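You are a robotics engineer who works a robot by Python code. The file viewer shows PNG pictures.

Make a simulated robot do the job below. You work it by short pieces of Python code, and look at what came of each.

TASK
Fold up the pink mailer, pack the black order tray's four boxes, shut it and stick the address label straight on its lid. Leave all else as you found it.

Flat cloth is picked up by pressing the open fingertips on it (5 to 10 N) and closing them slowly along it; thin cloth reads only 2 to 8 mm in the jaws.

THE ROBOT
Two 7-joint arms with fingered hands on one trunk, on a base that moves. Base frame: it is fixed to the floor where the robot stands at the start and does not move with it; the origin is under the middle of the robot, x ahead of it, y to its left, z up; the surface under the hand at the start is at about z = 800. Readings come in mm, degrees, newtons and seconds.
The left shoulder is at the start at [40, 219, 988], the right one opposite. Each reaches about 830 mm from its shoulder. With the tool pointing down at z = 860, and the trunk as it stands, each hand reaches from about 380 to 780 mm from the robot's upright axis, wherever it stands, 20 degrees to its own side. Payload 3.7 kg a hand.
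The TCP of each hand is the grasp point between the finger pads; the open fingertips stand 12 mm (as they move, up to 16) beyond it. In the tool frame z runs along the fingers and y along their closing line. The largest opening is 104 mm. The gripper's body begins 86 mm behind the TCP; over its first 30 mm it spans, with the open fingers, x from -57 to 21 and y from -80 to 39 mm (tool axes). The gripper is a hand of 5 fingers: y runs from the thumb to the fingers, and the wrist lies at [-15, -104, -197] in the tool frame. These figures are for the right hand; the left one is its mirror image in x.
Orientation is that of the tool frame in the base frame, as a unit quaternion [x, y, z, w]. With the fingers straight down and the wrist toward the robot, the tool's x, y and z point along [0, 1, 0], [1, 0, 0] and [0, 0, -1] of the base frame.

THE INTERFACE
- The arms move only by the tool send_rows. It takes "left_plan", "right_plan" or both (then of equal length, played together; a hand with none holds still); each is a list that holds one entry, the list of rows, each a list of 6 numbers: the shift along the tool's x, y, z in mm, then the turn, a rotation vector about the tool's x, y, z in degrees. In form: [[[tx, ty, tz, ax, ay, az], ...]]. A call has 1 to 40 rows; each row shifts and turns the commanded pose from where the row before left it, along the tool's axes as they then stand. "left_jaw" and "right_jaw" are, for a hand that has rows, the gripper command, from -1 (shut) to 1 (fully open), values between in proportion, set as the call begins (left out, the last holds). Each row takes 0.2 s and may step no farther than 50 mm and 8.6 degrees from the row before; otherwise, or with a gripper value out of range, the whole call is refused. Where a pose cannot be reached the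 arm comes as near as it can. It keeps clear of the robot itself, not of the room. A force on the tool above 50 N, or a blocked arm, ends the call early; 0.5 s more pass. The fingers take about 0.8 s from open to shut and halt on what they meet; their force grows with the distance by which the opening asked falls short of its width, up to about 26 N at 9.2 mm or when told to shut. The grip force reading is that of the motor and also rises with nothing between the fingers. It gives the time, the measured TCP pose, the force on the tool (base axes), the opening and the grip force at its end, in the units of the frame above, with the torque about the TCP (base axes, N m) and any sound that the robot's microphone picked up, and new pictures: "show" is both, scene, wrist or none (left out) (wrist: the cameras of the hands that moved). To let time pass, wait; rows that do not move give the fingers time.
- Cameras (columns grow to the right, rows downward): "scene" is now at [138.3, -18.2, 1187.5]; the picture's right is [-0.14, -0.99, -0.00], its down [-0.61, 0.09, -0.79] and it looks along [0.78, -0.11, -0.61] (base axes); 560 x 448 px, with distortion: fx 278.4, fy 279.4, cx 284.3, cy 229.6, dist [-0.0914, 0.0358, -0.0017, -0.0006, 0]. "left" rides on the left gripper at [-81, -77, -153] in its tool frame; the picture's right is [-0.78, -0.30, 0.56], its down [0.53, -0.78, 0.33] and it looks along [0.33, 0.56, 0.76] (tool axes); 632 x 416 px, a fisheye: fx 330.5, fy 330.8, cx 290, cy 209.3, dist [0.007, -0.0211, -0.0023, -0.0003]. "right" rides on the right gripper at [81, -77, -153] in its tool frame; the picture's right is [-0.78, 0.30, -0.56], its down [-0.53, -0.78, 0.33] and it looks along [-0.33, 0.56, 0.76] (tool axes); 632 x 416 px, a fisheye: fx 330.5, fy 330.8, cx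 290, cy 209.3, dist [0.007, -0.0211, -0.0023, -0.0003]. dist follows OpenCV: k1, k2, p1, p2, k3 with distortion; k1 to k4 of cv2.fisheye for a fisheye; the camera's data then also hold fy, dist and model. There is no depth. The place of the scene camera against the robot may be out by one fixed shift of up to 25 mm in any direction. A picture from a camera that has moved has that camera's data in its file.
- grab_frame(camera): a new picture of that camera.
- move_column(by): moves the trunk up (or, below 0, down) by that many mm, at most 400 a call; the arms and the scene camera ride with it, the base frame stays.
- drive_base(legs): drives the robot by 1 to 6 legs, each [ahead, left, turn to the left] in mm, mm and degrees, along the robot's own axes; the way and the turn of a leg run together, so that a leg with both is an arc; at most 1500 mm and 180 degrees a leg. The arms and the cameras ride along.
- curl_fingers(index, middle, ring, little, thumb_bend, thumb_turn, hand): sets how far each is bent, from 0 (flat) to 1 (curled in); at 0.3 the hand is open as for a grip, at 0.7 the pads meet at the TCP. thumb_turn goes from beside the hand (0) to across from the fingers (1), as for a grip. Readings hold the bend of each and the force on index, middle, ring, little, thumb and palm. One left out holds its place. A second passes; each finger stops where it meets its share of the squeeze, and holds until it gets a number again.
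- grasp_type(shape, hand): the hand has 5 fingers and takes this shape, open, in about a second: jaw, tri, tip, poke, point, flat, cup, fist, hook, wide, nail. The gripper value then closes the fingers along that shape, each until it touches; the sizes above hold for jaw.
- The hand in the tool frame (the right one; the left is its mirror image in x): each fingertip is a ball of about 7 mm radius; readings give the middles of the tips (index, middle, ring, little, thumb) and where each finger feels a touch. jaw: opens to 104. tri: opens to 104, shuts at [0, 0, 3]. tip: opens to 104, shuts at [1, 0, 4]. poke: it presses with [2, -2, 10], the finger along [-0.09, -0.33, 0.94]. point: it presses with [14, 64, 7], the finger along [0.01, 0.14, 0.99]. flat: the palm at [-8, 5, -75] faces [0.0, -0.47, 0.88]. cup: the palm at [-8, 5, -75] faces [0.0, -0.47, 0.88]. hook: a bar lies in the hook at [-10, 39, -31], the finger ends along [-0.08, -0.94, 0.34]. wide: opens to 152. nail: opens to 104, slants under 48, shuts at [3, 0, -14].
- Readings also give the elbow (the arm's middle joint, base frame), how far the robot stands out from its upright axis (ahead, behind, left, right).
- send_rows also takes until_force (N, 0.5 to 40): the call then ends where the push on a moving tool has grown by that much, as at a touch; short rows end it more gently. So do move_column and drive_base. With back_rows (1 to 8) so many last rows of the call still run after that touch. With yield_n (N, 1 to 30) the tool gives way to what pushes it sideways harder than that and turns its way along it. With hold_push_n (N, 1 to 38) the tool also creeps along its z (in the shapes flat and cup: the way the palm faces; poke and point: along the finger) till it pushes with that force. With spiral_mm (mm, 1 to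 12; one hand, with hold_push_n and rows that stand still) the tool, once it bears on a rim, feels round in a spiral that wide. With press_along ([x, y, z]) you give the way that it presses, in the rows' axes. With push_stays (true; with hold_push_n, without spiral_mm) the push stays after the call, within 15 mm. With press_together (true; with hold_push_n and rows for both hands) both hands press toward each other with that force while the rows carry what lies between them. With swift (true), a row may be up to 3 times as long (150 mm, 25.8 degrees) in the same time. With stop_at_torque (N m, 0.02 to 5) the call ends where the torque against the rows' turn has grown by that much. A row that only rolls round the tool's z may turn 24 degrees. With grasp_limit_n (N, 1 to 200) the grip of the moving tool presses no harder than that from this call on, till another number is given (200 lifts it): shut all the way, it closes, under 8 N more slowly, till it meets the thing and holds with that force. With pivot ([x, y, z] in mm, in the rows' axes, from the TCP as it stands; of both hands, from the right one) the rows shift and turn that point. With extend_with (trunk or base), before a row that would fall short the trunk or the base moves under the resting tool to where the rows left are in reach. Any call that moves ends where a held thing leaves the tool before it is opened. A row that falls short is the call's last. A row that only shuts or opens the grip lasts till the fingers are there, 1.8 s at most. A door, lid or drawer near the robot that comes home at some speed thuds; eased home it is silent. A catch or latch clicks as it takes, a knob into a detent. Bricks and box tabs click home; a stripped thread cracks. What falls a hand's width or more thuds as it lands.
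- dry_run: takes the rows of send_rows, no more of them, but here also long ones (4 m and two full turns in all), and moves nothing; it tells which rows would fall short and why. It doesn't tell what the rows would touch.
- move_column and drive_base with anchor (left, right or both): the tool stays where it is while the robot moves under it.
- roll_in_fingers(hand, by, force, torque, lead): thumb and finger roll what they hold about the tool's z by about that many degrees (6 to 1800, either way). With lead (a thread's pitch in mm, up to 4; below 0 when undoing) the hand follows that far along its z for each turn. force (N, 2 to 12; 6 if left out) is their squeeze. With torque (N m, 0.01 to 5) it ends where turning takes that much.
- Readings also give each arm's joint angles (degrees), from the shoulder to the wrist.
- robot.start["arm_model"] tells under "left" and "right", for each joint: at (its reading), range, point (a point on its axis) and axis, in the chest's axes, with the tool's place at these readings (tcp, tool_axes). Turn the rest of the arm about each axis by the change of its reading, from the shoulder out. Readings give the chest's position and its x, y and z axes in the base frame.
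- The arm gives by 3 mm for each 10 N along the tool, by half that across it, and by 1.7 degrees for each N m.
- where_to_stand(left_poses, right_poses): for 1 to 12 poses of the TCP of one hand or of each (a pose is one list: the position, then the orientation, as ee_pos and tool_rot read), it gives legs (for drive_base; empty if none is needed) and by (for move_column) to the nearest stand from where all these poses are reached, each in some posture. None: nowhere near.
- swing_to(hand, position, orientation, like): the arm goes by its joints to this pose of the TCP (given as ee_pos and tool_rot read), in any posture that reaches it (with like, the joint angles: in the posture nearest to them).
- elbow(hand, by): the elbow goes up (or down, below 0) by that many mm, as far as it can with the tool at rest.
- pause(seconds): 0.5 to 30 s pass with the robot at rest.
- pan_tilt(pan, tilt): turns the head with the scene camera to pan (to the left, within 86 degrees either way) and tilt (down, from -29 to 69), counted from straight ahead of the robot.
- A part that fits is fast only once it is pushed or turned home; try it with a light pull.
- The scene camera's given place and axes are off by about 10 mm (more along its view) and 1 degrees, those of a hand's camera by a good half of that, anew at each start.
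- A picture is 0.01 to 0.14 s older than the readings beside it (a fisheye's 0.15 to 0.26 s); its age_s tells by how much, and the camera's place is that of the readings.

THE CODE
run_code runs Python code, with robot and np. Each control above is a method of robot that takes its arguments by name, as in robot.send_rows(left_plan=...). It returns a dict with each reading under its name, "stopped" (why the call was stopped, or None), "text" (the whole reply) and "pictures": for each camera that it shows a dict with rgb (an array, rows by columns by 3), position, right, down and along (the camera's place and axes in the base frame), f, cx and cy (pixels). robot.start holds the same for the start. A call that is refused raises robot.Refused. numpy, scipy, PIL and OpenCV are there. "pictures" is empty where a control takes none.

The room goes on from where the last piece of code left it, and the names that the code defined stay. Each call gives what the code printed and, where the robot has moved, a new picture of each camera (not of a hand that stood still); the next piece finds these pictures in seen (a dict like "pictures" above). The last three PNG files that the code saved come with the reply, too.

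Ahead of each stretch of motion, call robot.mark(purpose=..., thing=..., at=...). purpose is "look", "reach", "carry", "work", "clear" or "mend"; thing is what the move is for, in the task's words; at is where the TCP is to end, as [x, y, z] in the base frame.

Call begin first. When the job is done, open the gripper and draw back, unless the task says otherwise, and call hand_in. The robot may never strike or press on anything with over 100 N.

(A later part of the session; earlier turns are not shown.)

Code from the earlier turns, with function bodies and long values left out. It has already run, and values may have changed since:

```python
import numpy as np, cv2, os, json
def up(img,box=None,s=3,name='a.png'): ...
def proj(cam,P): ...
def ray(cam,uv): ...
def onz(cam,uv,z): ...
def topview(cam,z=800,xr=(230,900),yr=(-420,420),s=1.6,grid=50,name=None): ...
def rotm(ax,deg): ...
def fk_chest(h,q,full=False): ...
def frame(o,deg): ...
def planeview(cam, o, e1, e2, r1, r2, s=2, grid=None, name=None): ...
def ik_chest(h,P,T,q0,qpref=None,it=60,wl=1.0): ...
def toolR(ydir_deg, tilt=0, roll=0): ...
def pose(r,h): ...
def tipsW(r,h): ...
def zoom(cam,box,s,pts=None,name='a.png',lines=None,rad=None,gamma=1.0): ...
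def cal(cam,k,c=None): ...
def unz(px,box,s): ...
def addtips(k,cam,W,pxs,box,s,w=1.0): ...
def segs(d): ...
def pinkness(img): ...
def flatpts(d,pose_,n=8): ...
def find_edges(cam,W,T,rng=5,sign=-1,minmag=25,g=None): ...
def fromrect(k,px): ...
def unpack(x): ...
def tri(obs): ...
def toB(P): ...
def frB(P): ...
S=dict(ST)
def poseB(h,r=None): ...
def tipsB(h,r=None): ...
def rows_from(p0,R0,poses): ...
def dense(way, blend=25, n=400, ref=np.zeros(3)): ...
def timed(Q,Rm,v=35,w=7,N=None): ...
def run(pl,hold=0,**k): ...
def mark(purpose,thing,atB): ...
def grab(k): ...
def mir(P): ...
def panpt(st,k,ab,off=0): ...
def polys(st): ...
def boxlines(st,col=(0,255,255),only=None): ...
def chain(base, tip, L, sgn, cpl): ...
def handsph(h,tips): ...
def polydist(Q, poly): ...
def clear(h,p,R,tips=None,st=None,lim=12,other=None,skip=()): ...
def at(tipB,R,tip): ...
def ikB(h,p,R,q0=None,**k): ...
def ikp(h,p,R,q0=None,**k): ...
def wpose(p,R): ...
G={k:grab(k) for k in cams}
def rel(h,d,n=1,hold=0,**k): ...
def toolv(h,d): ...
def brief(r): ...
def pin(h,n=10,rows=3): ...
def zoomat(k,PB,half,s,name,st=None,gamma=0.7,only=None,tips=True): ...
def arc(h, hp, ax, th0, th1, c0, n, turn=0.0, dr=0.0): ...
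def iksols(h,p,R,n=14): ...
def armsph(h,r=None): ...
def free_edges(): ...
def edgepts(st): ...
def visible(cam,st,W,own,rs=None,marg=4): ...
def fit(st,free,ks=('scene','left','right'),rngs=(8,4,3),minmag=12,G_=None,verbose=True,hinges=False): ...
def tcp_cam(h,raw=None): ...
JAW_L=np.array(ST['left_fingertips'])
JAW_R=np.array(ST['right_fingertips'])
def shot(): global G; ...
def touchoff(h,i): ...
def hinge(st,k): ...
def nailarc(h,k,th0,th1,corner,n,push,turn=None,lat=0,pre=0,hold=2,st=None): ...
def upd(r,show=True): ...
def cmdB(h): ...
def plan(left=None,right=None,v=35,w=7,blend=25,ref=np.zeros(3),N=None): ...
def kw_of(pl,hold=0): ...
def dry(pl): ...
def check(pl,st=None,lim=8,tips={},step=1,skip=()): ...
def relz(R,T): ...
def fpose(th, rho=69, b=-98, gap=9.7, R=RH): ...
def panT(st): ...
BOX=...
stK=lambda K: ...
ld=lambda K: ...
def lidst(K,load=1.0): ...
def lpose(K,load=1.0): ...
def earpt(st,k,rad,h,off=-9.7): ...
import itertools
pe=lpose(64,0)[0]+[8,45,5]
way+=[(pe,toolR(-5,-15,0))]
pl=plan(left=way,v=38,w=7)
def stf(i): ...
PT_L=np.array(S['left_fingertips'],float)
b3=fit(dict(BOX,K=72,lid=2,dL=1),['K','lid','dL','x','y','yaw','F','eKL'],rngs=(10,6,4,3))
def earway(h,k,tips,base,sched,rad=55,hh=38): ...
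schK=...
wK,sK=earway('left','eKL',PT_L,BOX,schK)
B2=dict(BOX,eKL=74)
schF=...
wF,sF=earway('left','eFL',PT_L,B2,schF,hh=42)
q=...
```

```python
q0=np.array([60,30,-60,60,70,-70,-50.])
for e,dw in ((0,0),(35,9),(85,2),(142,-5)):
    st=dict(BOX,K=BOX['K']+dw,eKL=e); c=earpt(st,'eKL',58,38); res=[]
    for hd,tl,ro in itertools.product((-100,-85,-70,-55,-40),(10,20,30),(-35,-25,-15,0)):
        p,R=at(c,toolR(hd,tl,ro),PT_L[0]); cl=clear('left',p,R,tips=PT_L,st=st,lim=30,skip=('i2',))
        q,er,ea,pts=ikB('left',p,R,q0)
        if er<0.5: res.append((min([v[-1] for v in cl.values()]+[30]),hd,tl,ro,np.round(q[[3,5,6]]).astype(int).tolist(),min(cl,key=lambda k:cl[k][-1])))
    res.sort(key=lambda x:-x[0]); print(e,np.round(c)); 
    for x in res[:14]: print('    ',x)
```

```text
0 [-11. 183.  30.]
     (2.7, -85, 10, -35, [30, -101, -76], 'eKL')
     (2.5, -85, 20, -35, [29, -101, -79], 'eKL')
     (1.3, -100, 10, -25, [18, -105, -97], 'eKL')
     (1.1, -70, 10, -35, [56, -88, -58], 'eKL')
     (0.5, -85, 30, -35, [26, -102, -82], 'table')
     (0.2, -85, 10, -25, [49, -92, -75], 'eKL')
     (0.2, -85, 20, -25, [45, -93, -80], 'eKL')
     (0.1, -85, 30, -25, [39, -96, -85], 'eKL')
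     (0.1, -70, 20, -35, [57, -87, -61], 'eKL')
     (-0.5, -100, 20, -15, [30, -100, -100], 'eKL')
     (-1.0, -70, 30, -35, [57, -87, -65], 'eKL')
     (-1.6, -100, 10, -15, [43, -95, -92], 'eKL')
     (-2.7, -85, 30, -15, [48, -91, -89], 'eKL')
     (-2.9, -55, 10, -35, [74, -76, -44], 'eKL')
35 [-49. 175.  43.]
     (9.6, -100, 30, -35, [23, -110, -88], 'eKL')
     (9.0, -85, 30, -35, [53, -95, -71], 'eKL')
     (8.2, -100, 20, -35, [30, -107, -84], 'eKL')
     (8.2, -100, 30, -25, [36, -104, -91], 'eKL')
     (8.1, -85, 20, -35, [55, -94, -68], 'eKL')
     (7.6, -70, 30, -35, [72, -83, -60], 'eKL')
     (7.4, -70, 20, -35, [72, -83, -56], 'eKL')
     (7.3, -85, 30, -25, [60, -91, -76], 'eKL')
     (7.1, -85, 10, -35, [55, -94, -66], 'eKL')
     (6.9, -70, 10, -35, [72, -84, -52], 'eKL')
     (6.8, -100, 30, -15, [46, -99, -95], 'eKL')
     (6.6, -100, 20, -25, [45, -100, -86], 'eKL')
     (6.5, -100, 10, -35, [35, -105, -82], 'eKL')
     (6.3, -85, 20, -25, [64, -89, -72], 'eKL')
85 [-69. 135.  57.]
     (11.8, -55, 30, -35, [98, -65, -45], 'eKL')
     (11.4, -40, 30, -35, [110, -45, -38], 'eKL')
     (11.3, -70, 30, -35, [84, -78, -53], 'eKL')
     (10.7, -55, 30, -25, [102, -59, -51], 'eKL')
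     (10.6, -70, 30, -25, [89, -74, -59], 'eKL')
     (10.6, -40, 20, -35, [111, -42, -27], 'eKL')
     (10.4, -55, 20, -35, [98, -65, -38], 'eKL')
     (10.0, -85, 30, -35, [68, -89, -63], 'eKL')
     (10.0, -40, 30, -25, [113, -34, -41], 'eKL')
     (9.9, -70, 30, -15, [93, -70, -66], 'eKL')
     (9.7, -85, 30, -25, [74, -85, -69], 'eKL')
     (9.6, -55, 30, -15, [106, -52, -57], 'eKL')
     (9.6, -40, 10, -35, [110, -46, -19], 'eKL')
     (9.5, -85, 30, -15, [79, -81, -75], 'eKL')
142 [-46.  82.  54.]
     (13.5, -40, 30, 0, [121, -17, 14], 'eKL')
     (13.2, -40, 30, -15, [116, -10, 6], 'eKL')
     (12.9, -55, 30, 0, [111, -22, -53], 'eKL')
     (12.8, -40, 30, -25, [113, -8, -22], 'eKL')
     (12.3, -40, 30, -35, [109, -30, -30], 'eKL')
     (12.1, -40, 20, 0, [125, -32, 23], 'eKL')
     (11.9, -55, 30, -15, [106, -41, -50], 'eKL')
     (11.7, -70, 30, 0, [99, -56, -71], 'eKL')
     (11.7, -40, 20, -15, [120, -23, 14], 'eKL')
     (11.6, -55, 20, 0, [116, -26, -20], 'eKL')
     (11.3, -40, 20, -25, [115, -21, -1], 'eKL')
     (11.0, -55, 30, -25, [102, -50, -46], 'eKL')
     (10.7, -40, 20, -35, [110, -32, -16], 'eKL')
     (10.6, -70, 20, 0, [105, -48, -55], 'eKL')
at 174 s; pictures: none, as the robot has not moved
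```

```python
schK=[(0,0,-76,20,-32,-20),(0,1,-76,20,-32,-11),(12,6,-76,21,-31,-10),(35,9,-76,22,-28,-9.7),(60,6,-75,23,-24,-9.7),(85,2,-74,24,-18,-9.7),(110,-2,-72,24,-12,-9.7),(128,-4,-70,24,-8,-9.7),(142,-5,-69,24,-5,-9.7)]
wK,sK=earway('left','eKL',PT_L,BOX,schK,rad=57,hh=40)
app=[at((85,228,125),toolR(-28,-3,-10),PT_L[0]),at((35,212,60),toolR(-58,12,-25),PT_L[0])]
plA=plan(left=app+wK[:1],v=35,w=7.5,ref=PT_L[0]); print(len(plA['left'])); check(plA,BOX,lim=15)
for (p,R),st in list(zip(wK,sK)):
    q,e,ea,pts=ikB('left',p,R,q0)
    print(np.round(p+R@PT_L[0]),np.round(q).astype(int),round(e,1),clear('left',p,R,tips=PT_L,st=st,lim=14,skip=('i2',)))
plK=plan(left=app+wK,v=30,w=7.5,blend=10,ref=PT_L[0]); print(len(plK['left'])); dry(plK)
```

```text
12
near: {'l:dL': (('t2', 5.8), 0), 'l:eKL': (('i1', 9.6), 11), 'l:table': (('r0', 11.4), 11)}
[ -1. 183.  27.] [ 34  37 -30  53 109 -88 -66] 0.0 {'eKL': ('i1', 9.6), 'table': ('r0', 11.4)}
[ -9. 182.  31.] [ 32  39 -29  57 110 -87 -64] 0.0 {'eKL': ('i1', 1.0)}
[-24. 182.  38.] [ 27  41 -26  64 110 -85 -62] 0.0 {'eKL': ('i1', 3.3)}
[-48. 175.  45.] [ 19  43 -21  75 110 -81 -61] 0.0 {'eKL': ('i1', 6.2)}
[-62. 158.  52.] [ 12  44 -16  85 108 -76 -59] 0.0 {'eKL': ('i1', 7.8)}
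[-67. 135.  58.] [  7  44 -15  94 105 -69 -59] 0.0 {'eKL': ('i1', 9.0)}
[-62. 111.  61.] [  6  45 -18 100 100 -60 -57] 0.0 {'eKL': ('i1', 10.2)}
[-53.  94.  59.] [  7  46 -22 103  97 -52 -55] 0.0 {'eKL': ('i1', 10.8)}
[-44.  83.  55.] [  9  47 -27 104  95 -47 -54] 0.0 {'eKL': ('i1', 11.0)}
17
dry: every row is in reach []
at 174 s; pictures: scene
```

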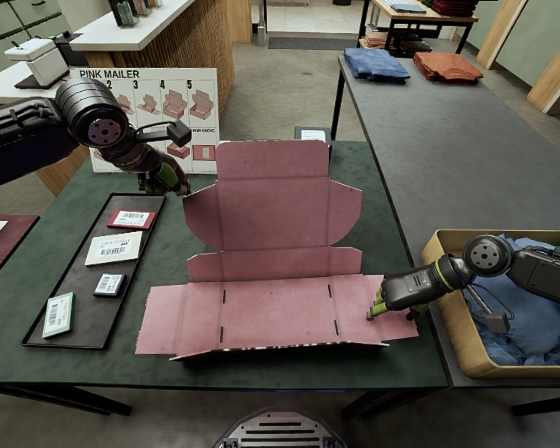

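```python
mark('reach','pink mailer back left ear',plA['left'][-1][0])
r=run(plA)
shot()
b3=fit(dict(BOX),['K','x','y','yaw','eKL'],rngs=(6,4,3))
Rr,tt=panT(b3)['eKL']; print('index local',np.round(Rr.T@(tipsB('left')[0]-tt),1))
zoom(G['left'],None,1.7,np.r_[tipsW(S,'right'),tipsW(S,'left')],'b.png',boxlines(b3),gamma=0.8)
zoom(G['scene'],(40,140,340,380),3.5,np.r_[tipsW(S,'right'),tipsW(S,'left')],'a.png',boxlines(b3),gamma=0.8)
```

```text
t 177.4 stopped: None
  > right_touch: [[3.4, 45.8, 11.1], -, -, -, [2.4, -47.4, 11.2]]
  left B [-18.5 237.9  -1.7] idx [ -1.  181.6  23.2] thb [ -8.2 220.   38.8] F [ 0.  -0.5  0.1] w 0.3 ff [0.0, 0.1, 0.1, 0.0, 0.1, 0.1] q [ 47  45 -67  52 138 -76 -74]
  right B [-121.6 -229.4   12.4] idx [-121.3 -187.7    8.3] thb [-122.5 -272.9    9.5] F [-0.6 -1.7 23.3] w 69.4 ff [9.7, 0.0, 0.1, 0.0, 14.0, 0.0] q [ 46  68 -74 108 102 -50 -66]
fit {'K': '63.4±0.2', 'x': '-104.5±0.2', 'y': '0.8±0.4', 'yaw': '3.4±0.1', 'eKL': '-3.1±0.4'} {'scene': 155, 'left': 113, 'right': 57} med 0.49
index local [116.3 175.3 -18.4]
at 177 s; pictures: scene, left, b.png, a.png
```

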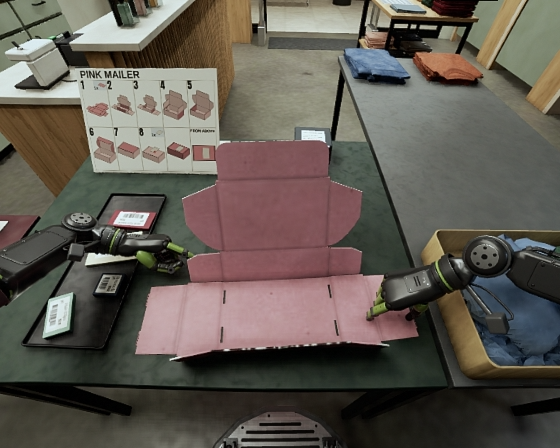

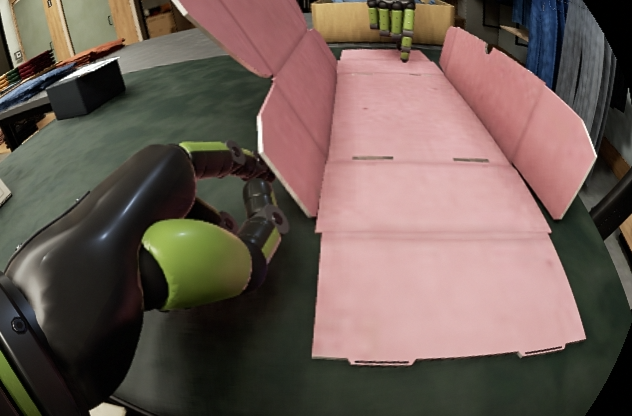

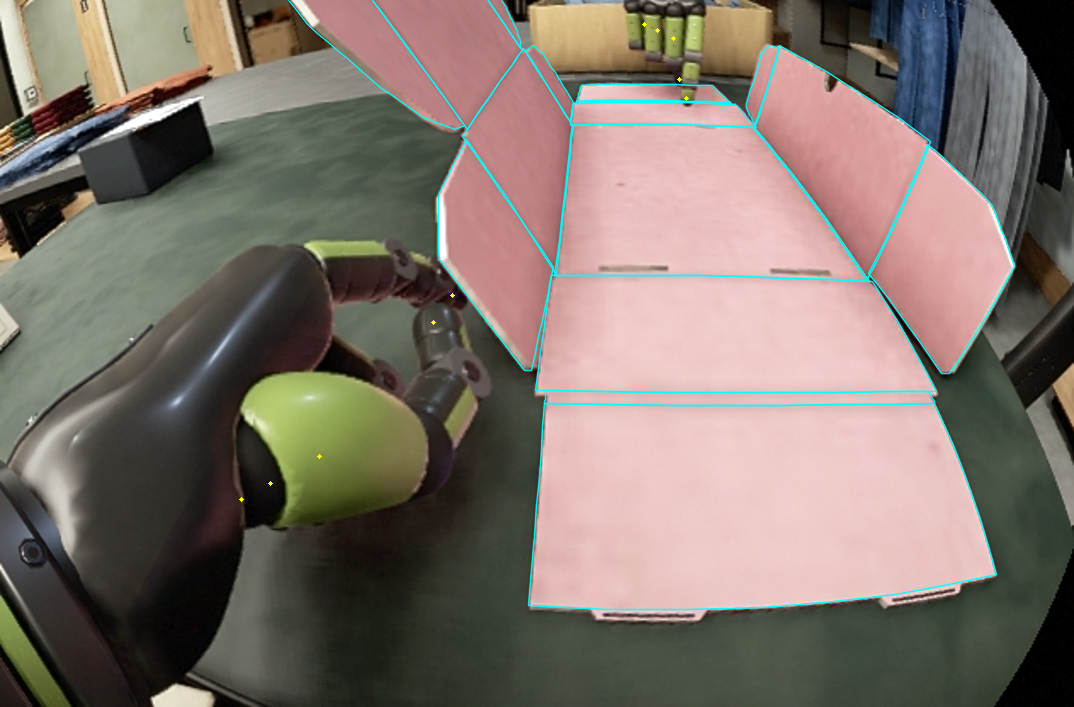

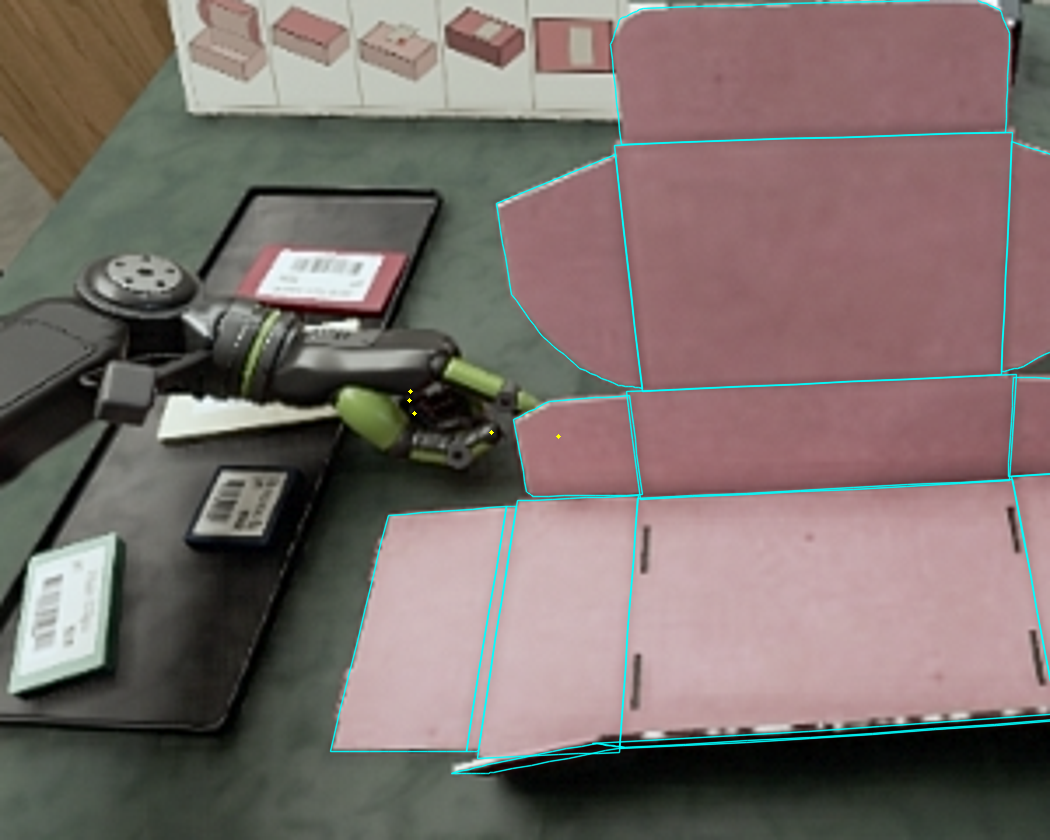

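```python
BOX.update({k:b3[k] for k in ('x','y','yaw','K')})
wK,sK=earway('left','eKL',PT_L,BOX,schK,rad=57,hh=40)
plK=plan(left=wK[1:],v=20,w=6,blend=8,ref=PT_L[0]); print(len(plK['left']))
mark('work','pink mailer back left ear (fold in)',plK['left'][-1][0])
r=run(plK,hold=2)
shot()
b3=fit(dict(BOX,K=58,eKL=138),['K','x','y','yaw','eKL'],rngs=(10,6,4,3))
Rr,tt=panT(b3)['eKL']; print('index local',np.round(Rr.T@(tipsB('left')[0]-tt),1))
zoom(G['left'],None,1.7,np.r_[tipsW(S,'right'),tipsW(S,'left')],'b.png',boxlines(b3),gamma=0.8)
zoom(G['scene'],(90,140,390,380),3.5,np.r_[tipsW(S,'right'),tipsW(S,'left')],'a.png',boxlines(b3),gamma=0.8)
```

```text
9
t 180.1 stopped: None
  > left_mean force: [0.3, 0.49, 0.05]
  > left_touch: [[-11.0, 70.7, 4.3], -, -, -, -]
  > right_mean force: [0.02, -1.42, 22.51]
  > right_touch: [[3.1, 46.4, 11.2], -, -, -, [2.7, -46.7, 11.2]]
  left B [-58.  142.1  30. ] idx [-44.4  84.   58.3] thb [-64.  120.   69.4] F [-0.1  0.2  0.7] w 0.3 ff [0.6, 0.0, 0.0, 0.1, 0.1, 0.0] q [ 37  62 -68 104 122 -25 -67]
  right B [-121.8 -229.4   12.2] idx [-121.4 -187.7    7.9] thb [-122.8 -272.9    9.4] F [-0.2 -1.6 22.7] w 67.5 ff [9.6, 0.0, 0.1, 0.0, 12.8, 0.0] q [ 46  68 -74 109 101 -51 -65]
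fit {'K': '54.4±0.1', 'x': '-103.4±0.2', 'y': '1.4±0.4', 'yaw': '3.3±0.1', 'eKL': '293.0±3.9'} {'scene': 135, 'left': 107, 'right': 46} med 0.62
index local [118.1  60.7 -20.1]
at 180 s; pictures: scene, left, b.png, a.png
```

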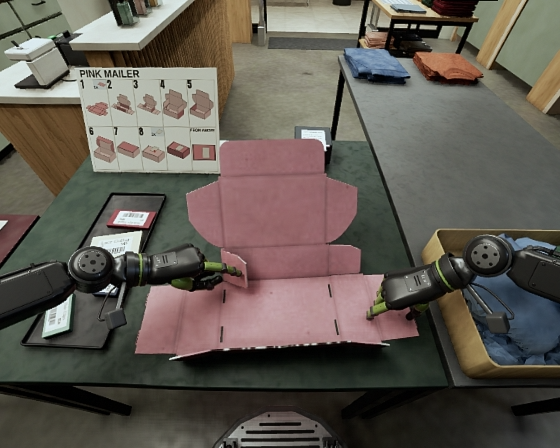

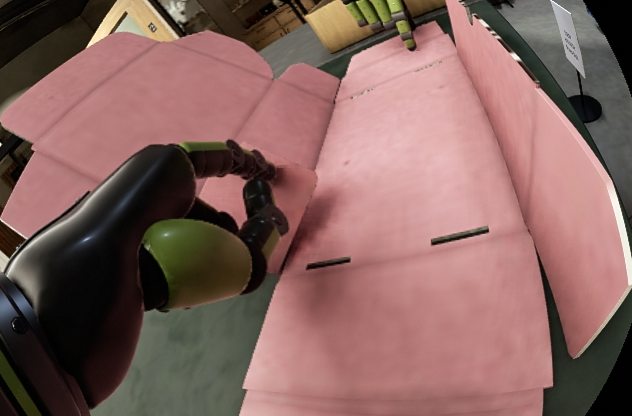

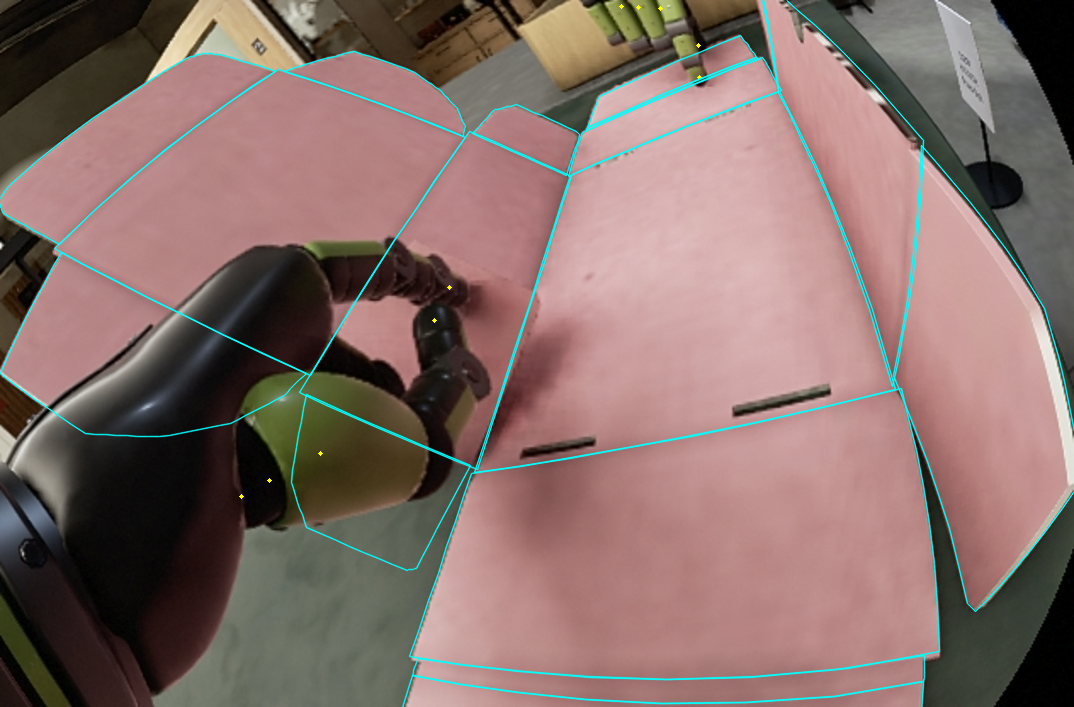

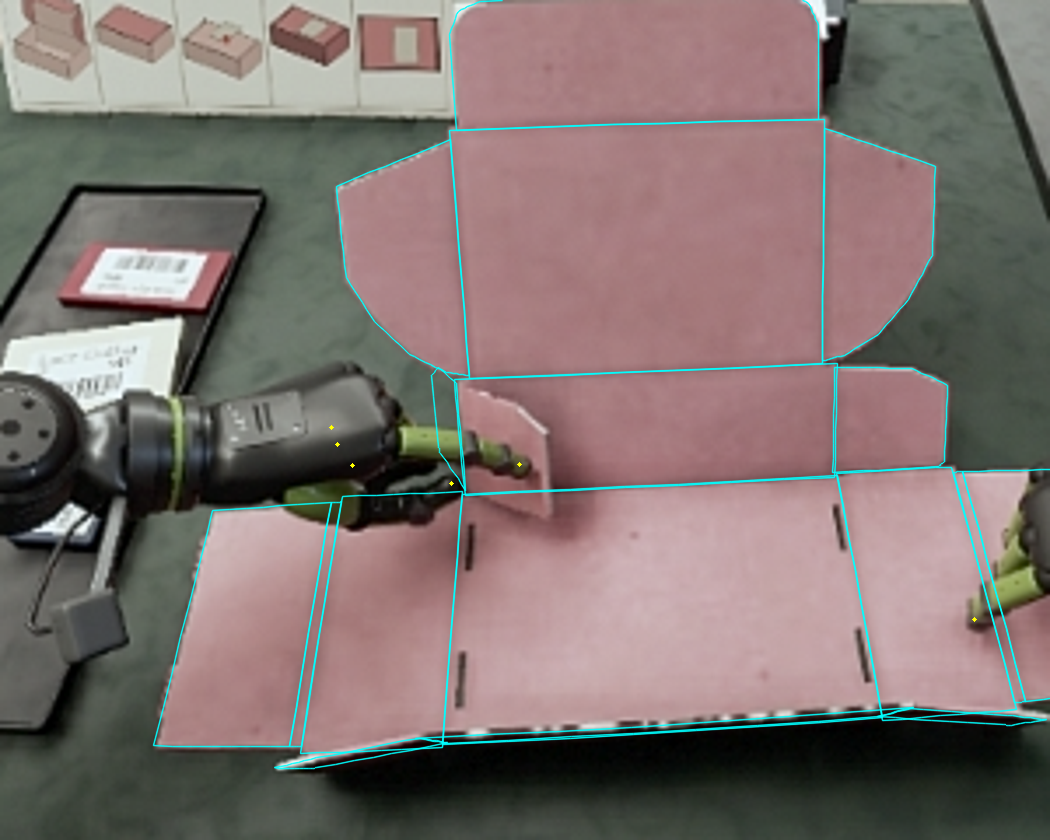

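```python
BOX.update({k:b3[k] for k in ('x','y','yaw')}); BOX.update(eKL=74)
schF=[(-6,0,-84,16,6,-24),(-6,1,-84,16,6,-12),(12,6,-85,16,5,-10),(35,8,-86,16,4,-9.7),(60,5,-88,16,2,-9.7),(85,1,-91,16,0,-9.7),(110,-3,-94,16,0,-9.7),(128,-5,-96,16,0,-9.7),(144,-6,-98,16,0,-9.7)]
wF,sF=earway('left','eFL',PT_L,BOX,schF,rad=57,hh=36)
mid=[at((-68,120,60),toolR(-70,23,-4),PT_L[0]),at((-92,175,58),toolR(-74,21,0),PT_L[0]),at((-165,213,48),toolR(-78,18,4),PT_L[0]),at((-222,208,38),toolR(-81,16,6),PT_L[0])]
plA=plan(left=mid+wF[:1],v=35,w=7.5,blend=20,ref=PT_L[0]); print(len(plA['left'])); check(plA,BOX,lim=15)
for (p,R),st in list(zip(wF,sF)):
    q,e,ea,pts=ikB('left',p,R,q0)
    print(np.round(p+R@PT_L[0]),np.round(q).astype(int),round(e,1),clear('left',p,R,tips=PT_L,st=st,lim=14,skip=('i2',)))
for i,(p,R) in enumerate(plA['left']): print(i,np.round(p+R@PT_L[0]),clear('left',p,R,tips=PT_L,st=BOX,lim=12))
plF=plan(left=mid+wF,v=30,w=7.5,blend=10,ref=PT_L[0]); print(len(plF['left'])); dry(plF)
```

```text
9
near: {'l:eKL': (('i1', -7.3), 1), 'l:eFL': (('i1', 2.6), 7)}
[-230.  169.   27.] [ -29   84  -21  122  133  -26 -106] 0.0 {'eFL': ('i1', 7.3)}
[-218.  171.   30.] [-30  81 -15 121 126 -30 -99] 0.0 {'eFL': ('i1', -3.5)}
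[-195.  174.   35.] [-24  71 -10 117 115 -43 -88] 0.0 {'eFL': ('i1', 0.2)}
[-171.  170.   38.] [-14  65 -13 114 109 -52 -82] 0.0 {'eFL': ('i1', 2.7)}
[-153.  155.   42.] [ -2  61 -20 110 106 -57 -77] 0.0 {'eFL': ('i1', 4.3)}
[-144.  133.   47.] [  7  58 -27 108 104 -61 -73] 0.0 {'eFL': ('i1', 6.0)}
[-146.  108.   51.] [ 13  56 -33 109 103 -62 -71] 0.0 {'eFL': ('i1', 7.8)}
[-152.   91.   50.] [ 16  55 -37 110 101 -61 -70] 0.0 {'eFL': ('i1', 8.7), 'eKL': ('l0', 11.7)}
[-162.   77.   47.] [ 18  54 -40 111 100 -61 -69] 0.0 {'eFL': ('i1', 8.8)}
0 [-54.  98.  59.] {'eKL': ('t2', -7.7)}
1 [-71. 128.  60.] {'eKL': ('i1', -7.4)}
2 [-85. 159.  59.] {'eKL': ('i2', 7.5)}
3 [-109.  184.   56.] {}
4 [-140.  200.   51.] {}
5 [-173.  211.   46.] {}
6 [-209.  208.   40.] {'eFL': ('i2', 11.6)}
7 [-227.  183.   31.] {'eFL': ('i1', 2.4)}
8 [-230.  169.   27.] {'eFL': ('i1', 4.9)}
16
dry: every row is in reach []
at 180 s; pictures: scene
```

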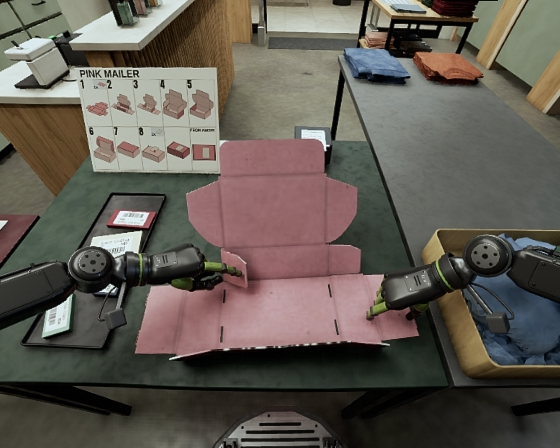

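```python
def seg(start,way,v=35,w=7.5,blend=15,ref=np.zeros(3),N=None):
    return timed(*dense([start]+list(way),blend,ref=ref),v,w,N)
mid[-1]=at((-232,212,38),toolR(-81,16,6),PT_L[0])
A=seg(cmdB('left'),mid+wF[:1],33,blend=18,ref=PT_L[0]); Bq=seg(A[-1],wF[1:],20,6,8,PT_L[0])
for i,(p,R) in enumerate(A[5:]): print(i+5,np.round(p+R@PT_L[0]),clear('left',p,R,tips=PT_L,st=BOX,lim=12))
mark('reach','pink mailer front left ear',A[-1][0])
r=run({'left':A,'cmd':True})
mark('work','pink mailer front left ear (fold in)',Bq[-1][0])
Bq=seg(cmdB('left'),wF[1:],20,6,8,PT_L[0])
r=run({'left':Bq,'cmd':True},hold=2)
shot()
b3=fit(dict(BOX,F=68,eFL=138),['K','x','y','yaw','eKL','F'],rngs=(8,6,4,3))
Rr,tt=panT(b3)['eFL']; print('index local',np.round(Rr.T@(tipsB('left')[0]-tt),1))
zoom(G['left'],None,1.7,np.r_[tipsW(S,'right'),tipsW(S,'left')],'b.png',boxlines(b3),gamma=0.8)
zoom(G['scene'],(90,160,390,400),3.5,np.r_[tipsW(S,'right'),tipsW(S,'left')],'a.png',boxlines(b3),gamma=0.8)
```

```text
5 [-159.  209.   49.] {}
6 [-192.  213.   44.] {}
7 [-224.  210.   39.] {}
8 [-230.  182.   30.] {'eFL': ('i1', 5.6)}
9 [-230.  169.   27.] {'eFL': ('i1', 4.9)}
t 183.3 stopped: None
  > right_touch: [[3.2, 45.3, 12.0], -, -, -, [4.2, -48.5, 10.9]]
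  left B [-223.9  231.7    9.9] idx [-229.5  169.5   26.3] thb [-241.4  205.9   43.1] F [0.  0.  0.1] w 0.3 ff [0.0, 0.0, 0.0, 0.0, 0.1, 0.1] q [  10   87  -62  122  142  -23 -114]
  right B [-122.1 -229.2   12.6] idx [-121.8 -187.5    8.4] thb [-123.2 -272.7    9.7] F [-0.3 -3.1 25.1] w 72.1 ff [11.2, 0.0, 0.0, 0.1, 13.4, 0.0] q [ 46  68 -74 109 102 -51 -65]
t 186.9 stopped: None
  > left_mean force: [0.36, 0.11, 0.26]
  > left_touch: [[-19.5, 67.9, 5.1], -, -, -, -]
  > right_mean force: [-0.52, -1.39, 24.55]
  > right_touch: [[3.3, 46.4, 10.9], -, -, -, [3.4, -46.5, 11.2]]
  left B [-143.9  135.7   29.8] idx [-162.5   76.4   47.5] thb [-163.7  114.5   64.9] F [0.8 0.2 0.6] w 96.2 ff [0.7, 0.0, 0.0, 0.0, 0.0, 0.0] q [ 36  61 -65 110 110 -48 -74]
  right B [-121.1 -229.1   12.5] idx [-120.7 -187.4    8.3] thb [-122.9 -272.2    9.6] F [-0.5 -1.2 25.1] w 70.2 ff [11.2, 0.1, 0.0, 0.0, 13.2, 0.0] q [ 46  68 -74 108 102 -50 -66]
fit {'K': '54.0±0.2', 'x': '-102.4±0.2', 'y': '0.4±0.4', 'yaw': '3.0±0.1', 'eKL': '74.0±1.1', 'F': '71.7±0.3'} {'scene': 135, 'left': 52, 'right': 52} med 0.54
index local [-117.8  175.4   -1. ]
at 187 s; pictures: scene, right, left, b.png, a.png
```

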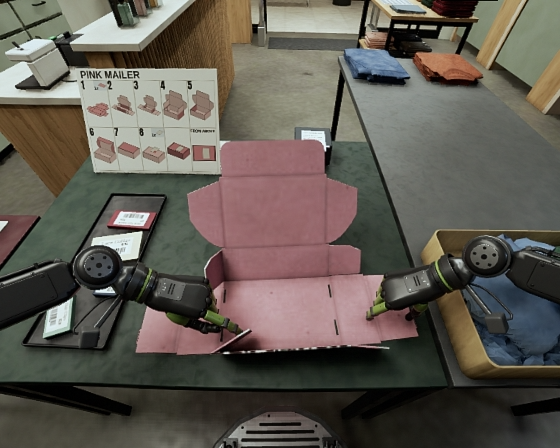

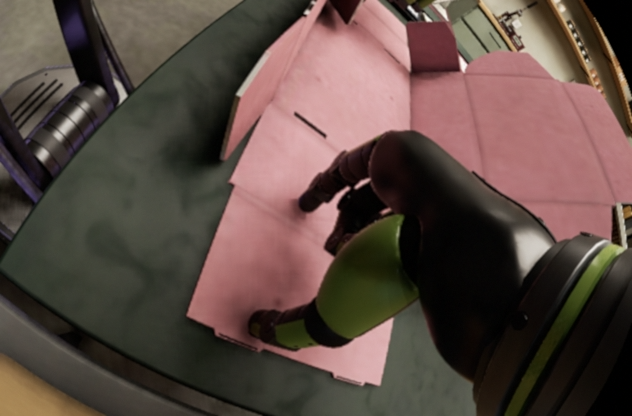

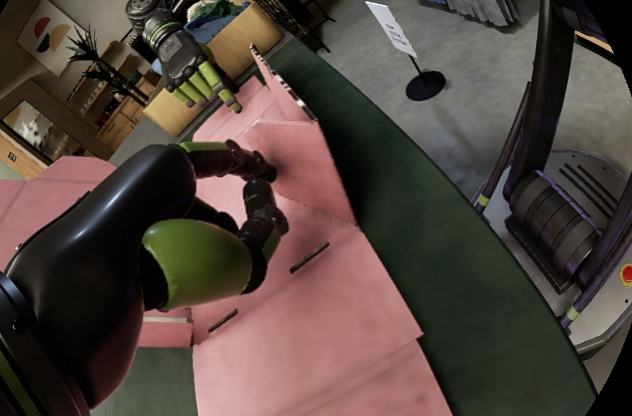

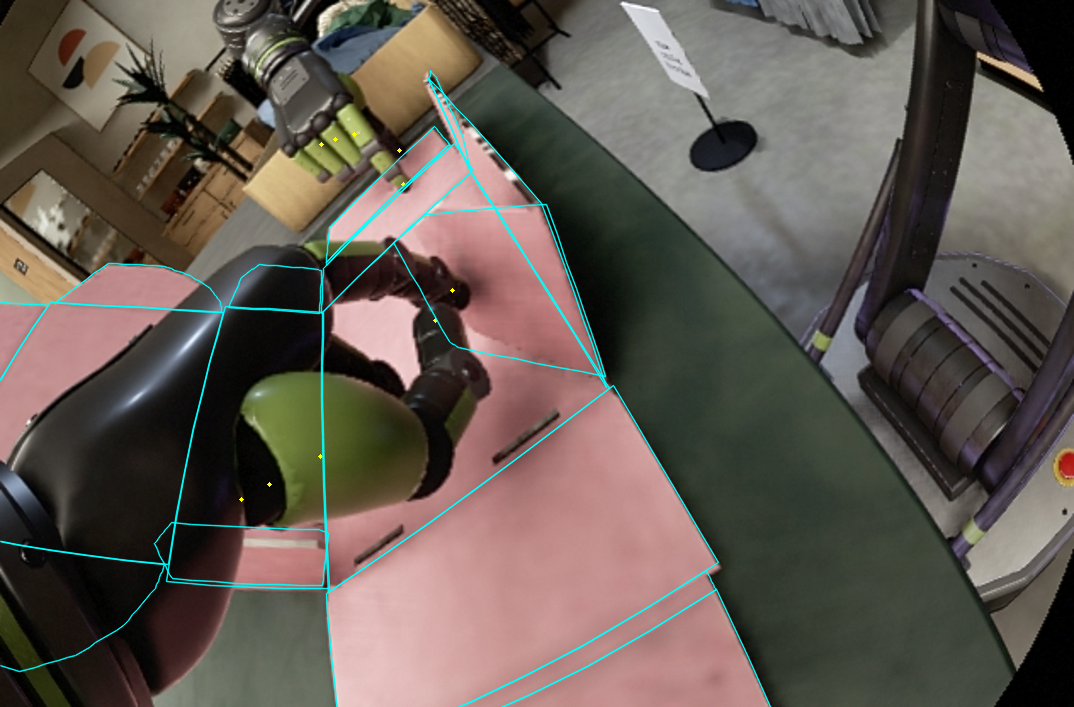

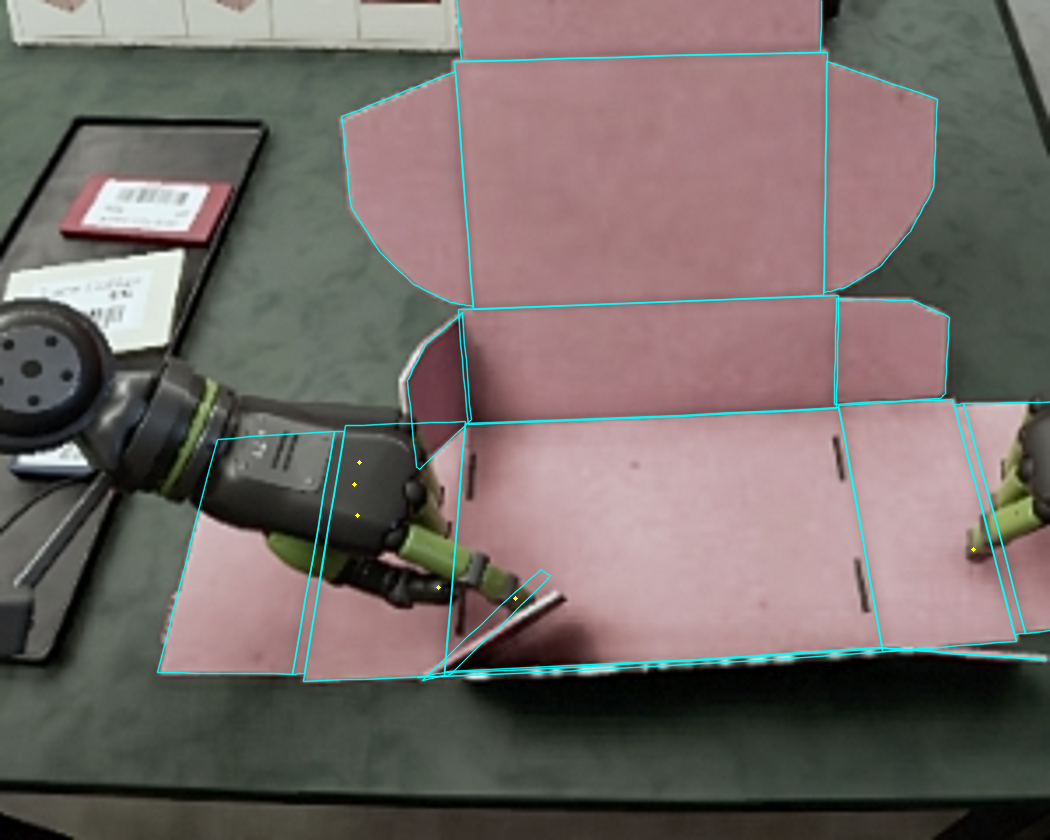

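```python
BOX.update({k:b3[k] for k in ('x','y','yaw','K')}); BOX.update(eKL=70,eFL=74,F=74)
print(np.round(JAW_R,1))
def tuckpose(st,rad=255,tl=None,b=0,back=0):
    ang=st['K']+st['lid']-st.get('pitch',0)
    c=panpt(st,'T',(79.2+rad+back,b),-1.35)
    R=toolR(st['yaw'],ang-90 if tl is None else tl)
    return at(c,R,(-3,0,3.5))
qR=np.array([70,20,-60,70,50,-100,30.])
JO=np.array(JAW_R,float)
for nm,(p,R),st in [('pre',tuckpose(BOX,tl=-16,back=75),BOX),('grasp',tuckpose(BOX,tl=-20),BOX),('lift',tuckpose(dict(BOX,K=60,pitch=-20,pv=-79)),dict(BOX,K=60,pitch=-20,pv=-79)),('K75',tuckpose(dict(BOX,K=75)),dict(BOX,K=75)),('K88',tuckpose(dict(BOX,K=88)),dict(BOX,K=88))]:
    q,e,ea,pts=ikB('right',p,R,qR); print(nm,np.round(p),np.round(q).astype(int),round(e,1),np.round(pts[3]),clear('right',p,R,tips=JO,st=st,lim=20))
```

```text
[[  6.2  57.6   3. ]
 [-11.2  58.8   3.5]
 [-27.8  59.4   0.1]
 [-42.9  56.8 -18.5]
 [ -0.2 -58.9   1.7]]
pre [171.  18. 269.] [ 96 -10 -77  26  70 -83  32] 0.0 [-120. -151.  437.] {}
grasp [128.  15. 209.] [ 91   1 -85  50  75 -83  46] 0.0 [-110. -207.  407.] {'T': ('r0', 11.6)}
lift [ 12.   9. 308.] [111  16 -94  94  84 -83  76] 0.0 [-138. -291.  512.] {}
K75 [ 44.  11. 249.] [101  13 -93  85  80 -82  69] 0.0 [-120. -276.  460.] {}
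K88 [-14.   8. 258.] [107  18 -97 110  69 -83  91] 0.0 [-133. -303.  487.] {}
at 187 s; pictures: none, as the robot has not moved
```

```python
Rpre=toolR(3,-16); preR=(np.array([108,12,288.]),Rpre)
pR,RR=cmdB('right')
wR=[(pR+[0,0,45],RR),(np.array([-90,-195,150.]),toolR(68,-4)),(np.array([10,-80,255.]),toolR(28,-11)),preR]
AR=seg((pR,RR),wR,42,8,30)
preL=(np.array([-105,405,80.]),toolR(-87,-6))
wL=[at((-146,112,50),toolR(-91,16,0),PT_L[0]),at((-146,160,50),toolR(-89,14,0),PT_L[0]),at((-135,235,68),toolR(-88,6,0),PT_L[0]),preL]
n=len(AR)+3
AL=seg(cmdB('left'),wL,30,7,20,PT_L[0],N=n-3)
pl={'left':AL+[AL[-1]]*3,'right':[(pR,RR)]*3+AR,'cmd':True}
print(n); check(pl,BOX,lim=15); dry(pl)
for i in range(4): print(np.round(pl['left'][i][0]+pl['left'][i][1]@PT_L[0]))
```

```text
17
near: {'l:eFL': (('t2', -8.1), 0), 'r:oR': (('i2', -6.0), 0), 'r:sR': (('i2', 7.6), 0), 'r:iR': (('t2', -5.1), 0), 'r:table': (('i2', -4.4), 0)}
dry: every row is in reach []
[-159.   86.   49.]
[-150.  106.   50.]
[-146.  126.   50.]
[-146.  148.   50.]
at 187 s; pictures: scene
```

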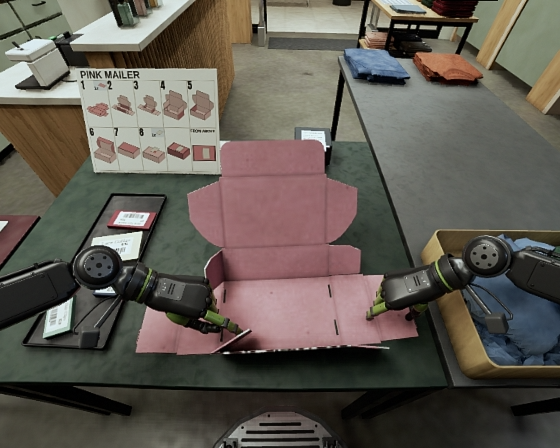

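```python
mark('reach','pink mailer tuck flap (to hold the lid) and left side flap',preR[0])
r=run(pl)
r=upd(robot.grasp_type(shape='jaw',hand='right'),False)
r=upd(robot.grasp_type(shape='flat',hand='left'))
FL_L=np.array(S['left_fingertips'],float); print(np.round(FL_L,1))
shot()
b3=fit(dict(BOX),['K','x','y','yaw','eKL','F','eFL','lid'],rngs=(8,6,4,3))
zoom(G['left'],None,1.7,np.r_[tipsW(S,'right'),tipsW(S,'left')],'b.png',boxlines(b3),gamma=0.8)
zoom(G['right'],None,1.7,np.r_[tipsW(S,'right'),tipsW(S,'left')],'c.png',boxlines(b3),gamma=0.8)
zoom(G['scene'],None,2,np.r_[tipsW(S,'right'),tipsW(S,'left')],'a.png',boxlines(b3),gamma=0.8)
```

```text
t 191.5 stopped: None
  left B [-103.4  404.2   78.4] idx [-113.   342.4   72.8] thb [-119.4  369.2  102.6] F [-0.4  1.  -0.2] w 96.2 ff [0.0, 0.0, 0.0, 0.0, 0.1, 0.1] q [ 41  82 -55  95 114 -71 -84]
  right B [111.2   9.1 280.4] idx [149.8  10.5 264.2] thb [ 69.7   8.3 290. ] F [-0.2  0.6 -0.2] w 72.0 ff [0.1, 0.1, 0.0, 0.0, 0.1, 0.0] q [ 93   5 -74  62  68 -94  51]
t 193.3 stopped: None
  left B [-103.3  404.4   78.3] idx [-108.5  311.1   88.4] thb [-141.5  340.3  120.3] F [ 0.5 -0.2 -0.9] w 96.2 ff [0.0, 0.1, 0.0, 0.1, 0.1, 0.1] q [ 41  82 -55  95 114 -71 -84]
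  right B [111.2   9.1 280.4] idx [165.4  17.9 261.6] thb [ 54.4   6.2 295.2] F [-0.8  0.5  0.1] w 97.2 ff [0.1, 0.0, 0.0, 0.0, 0.0, 0.0] q [ 93   5 -74  62  68 -94  51]
[[-10.   91.4 -19.5]
 [ 10.6 102.5 -15.6]
 [ 31.9  88.5 -15.2]
 [ 52.7  64.9 -25.9]
 [-41.5  57.4 -48. ]]
fit {'K': '54.0±0.5', 'x': '-103.0±0.2', 'y': '-0.2±0.3', 'yaw': '3.0±0.1', 'eKL': '73.1±0.6', 'F': '69.9±0.3', 'eFL': '81.2±0.6', 'lid': '-0.6±0.7'} {'scene': 159, 'left': 87, 'right': 77} med 0.40
at 193 s; pictures: scene, right, left, b.png, c.png, a.png
```

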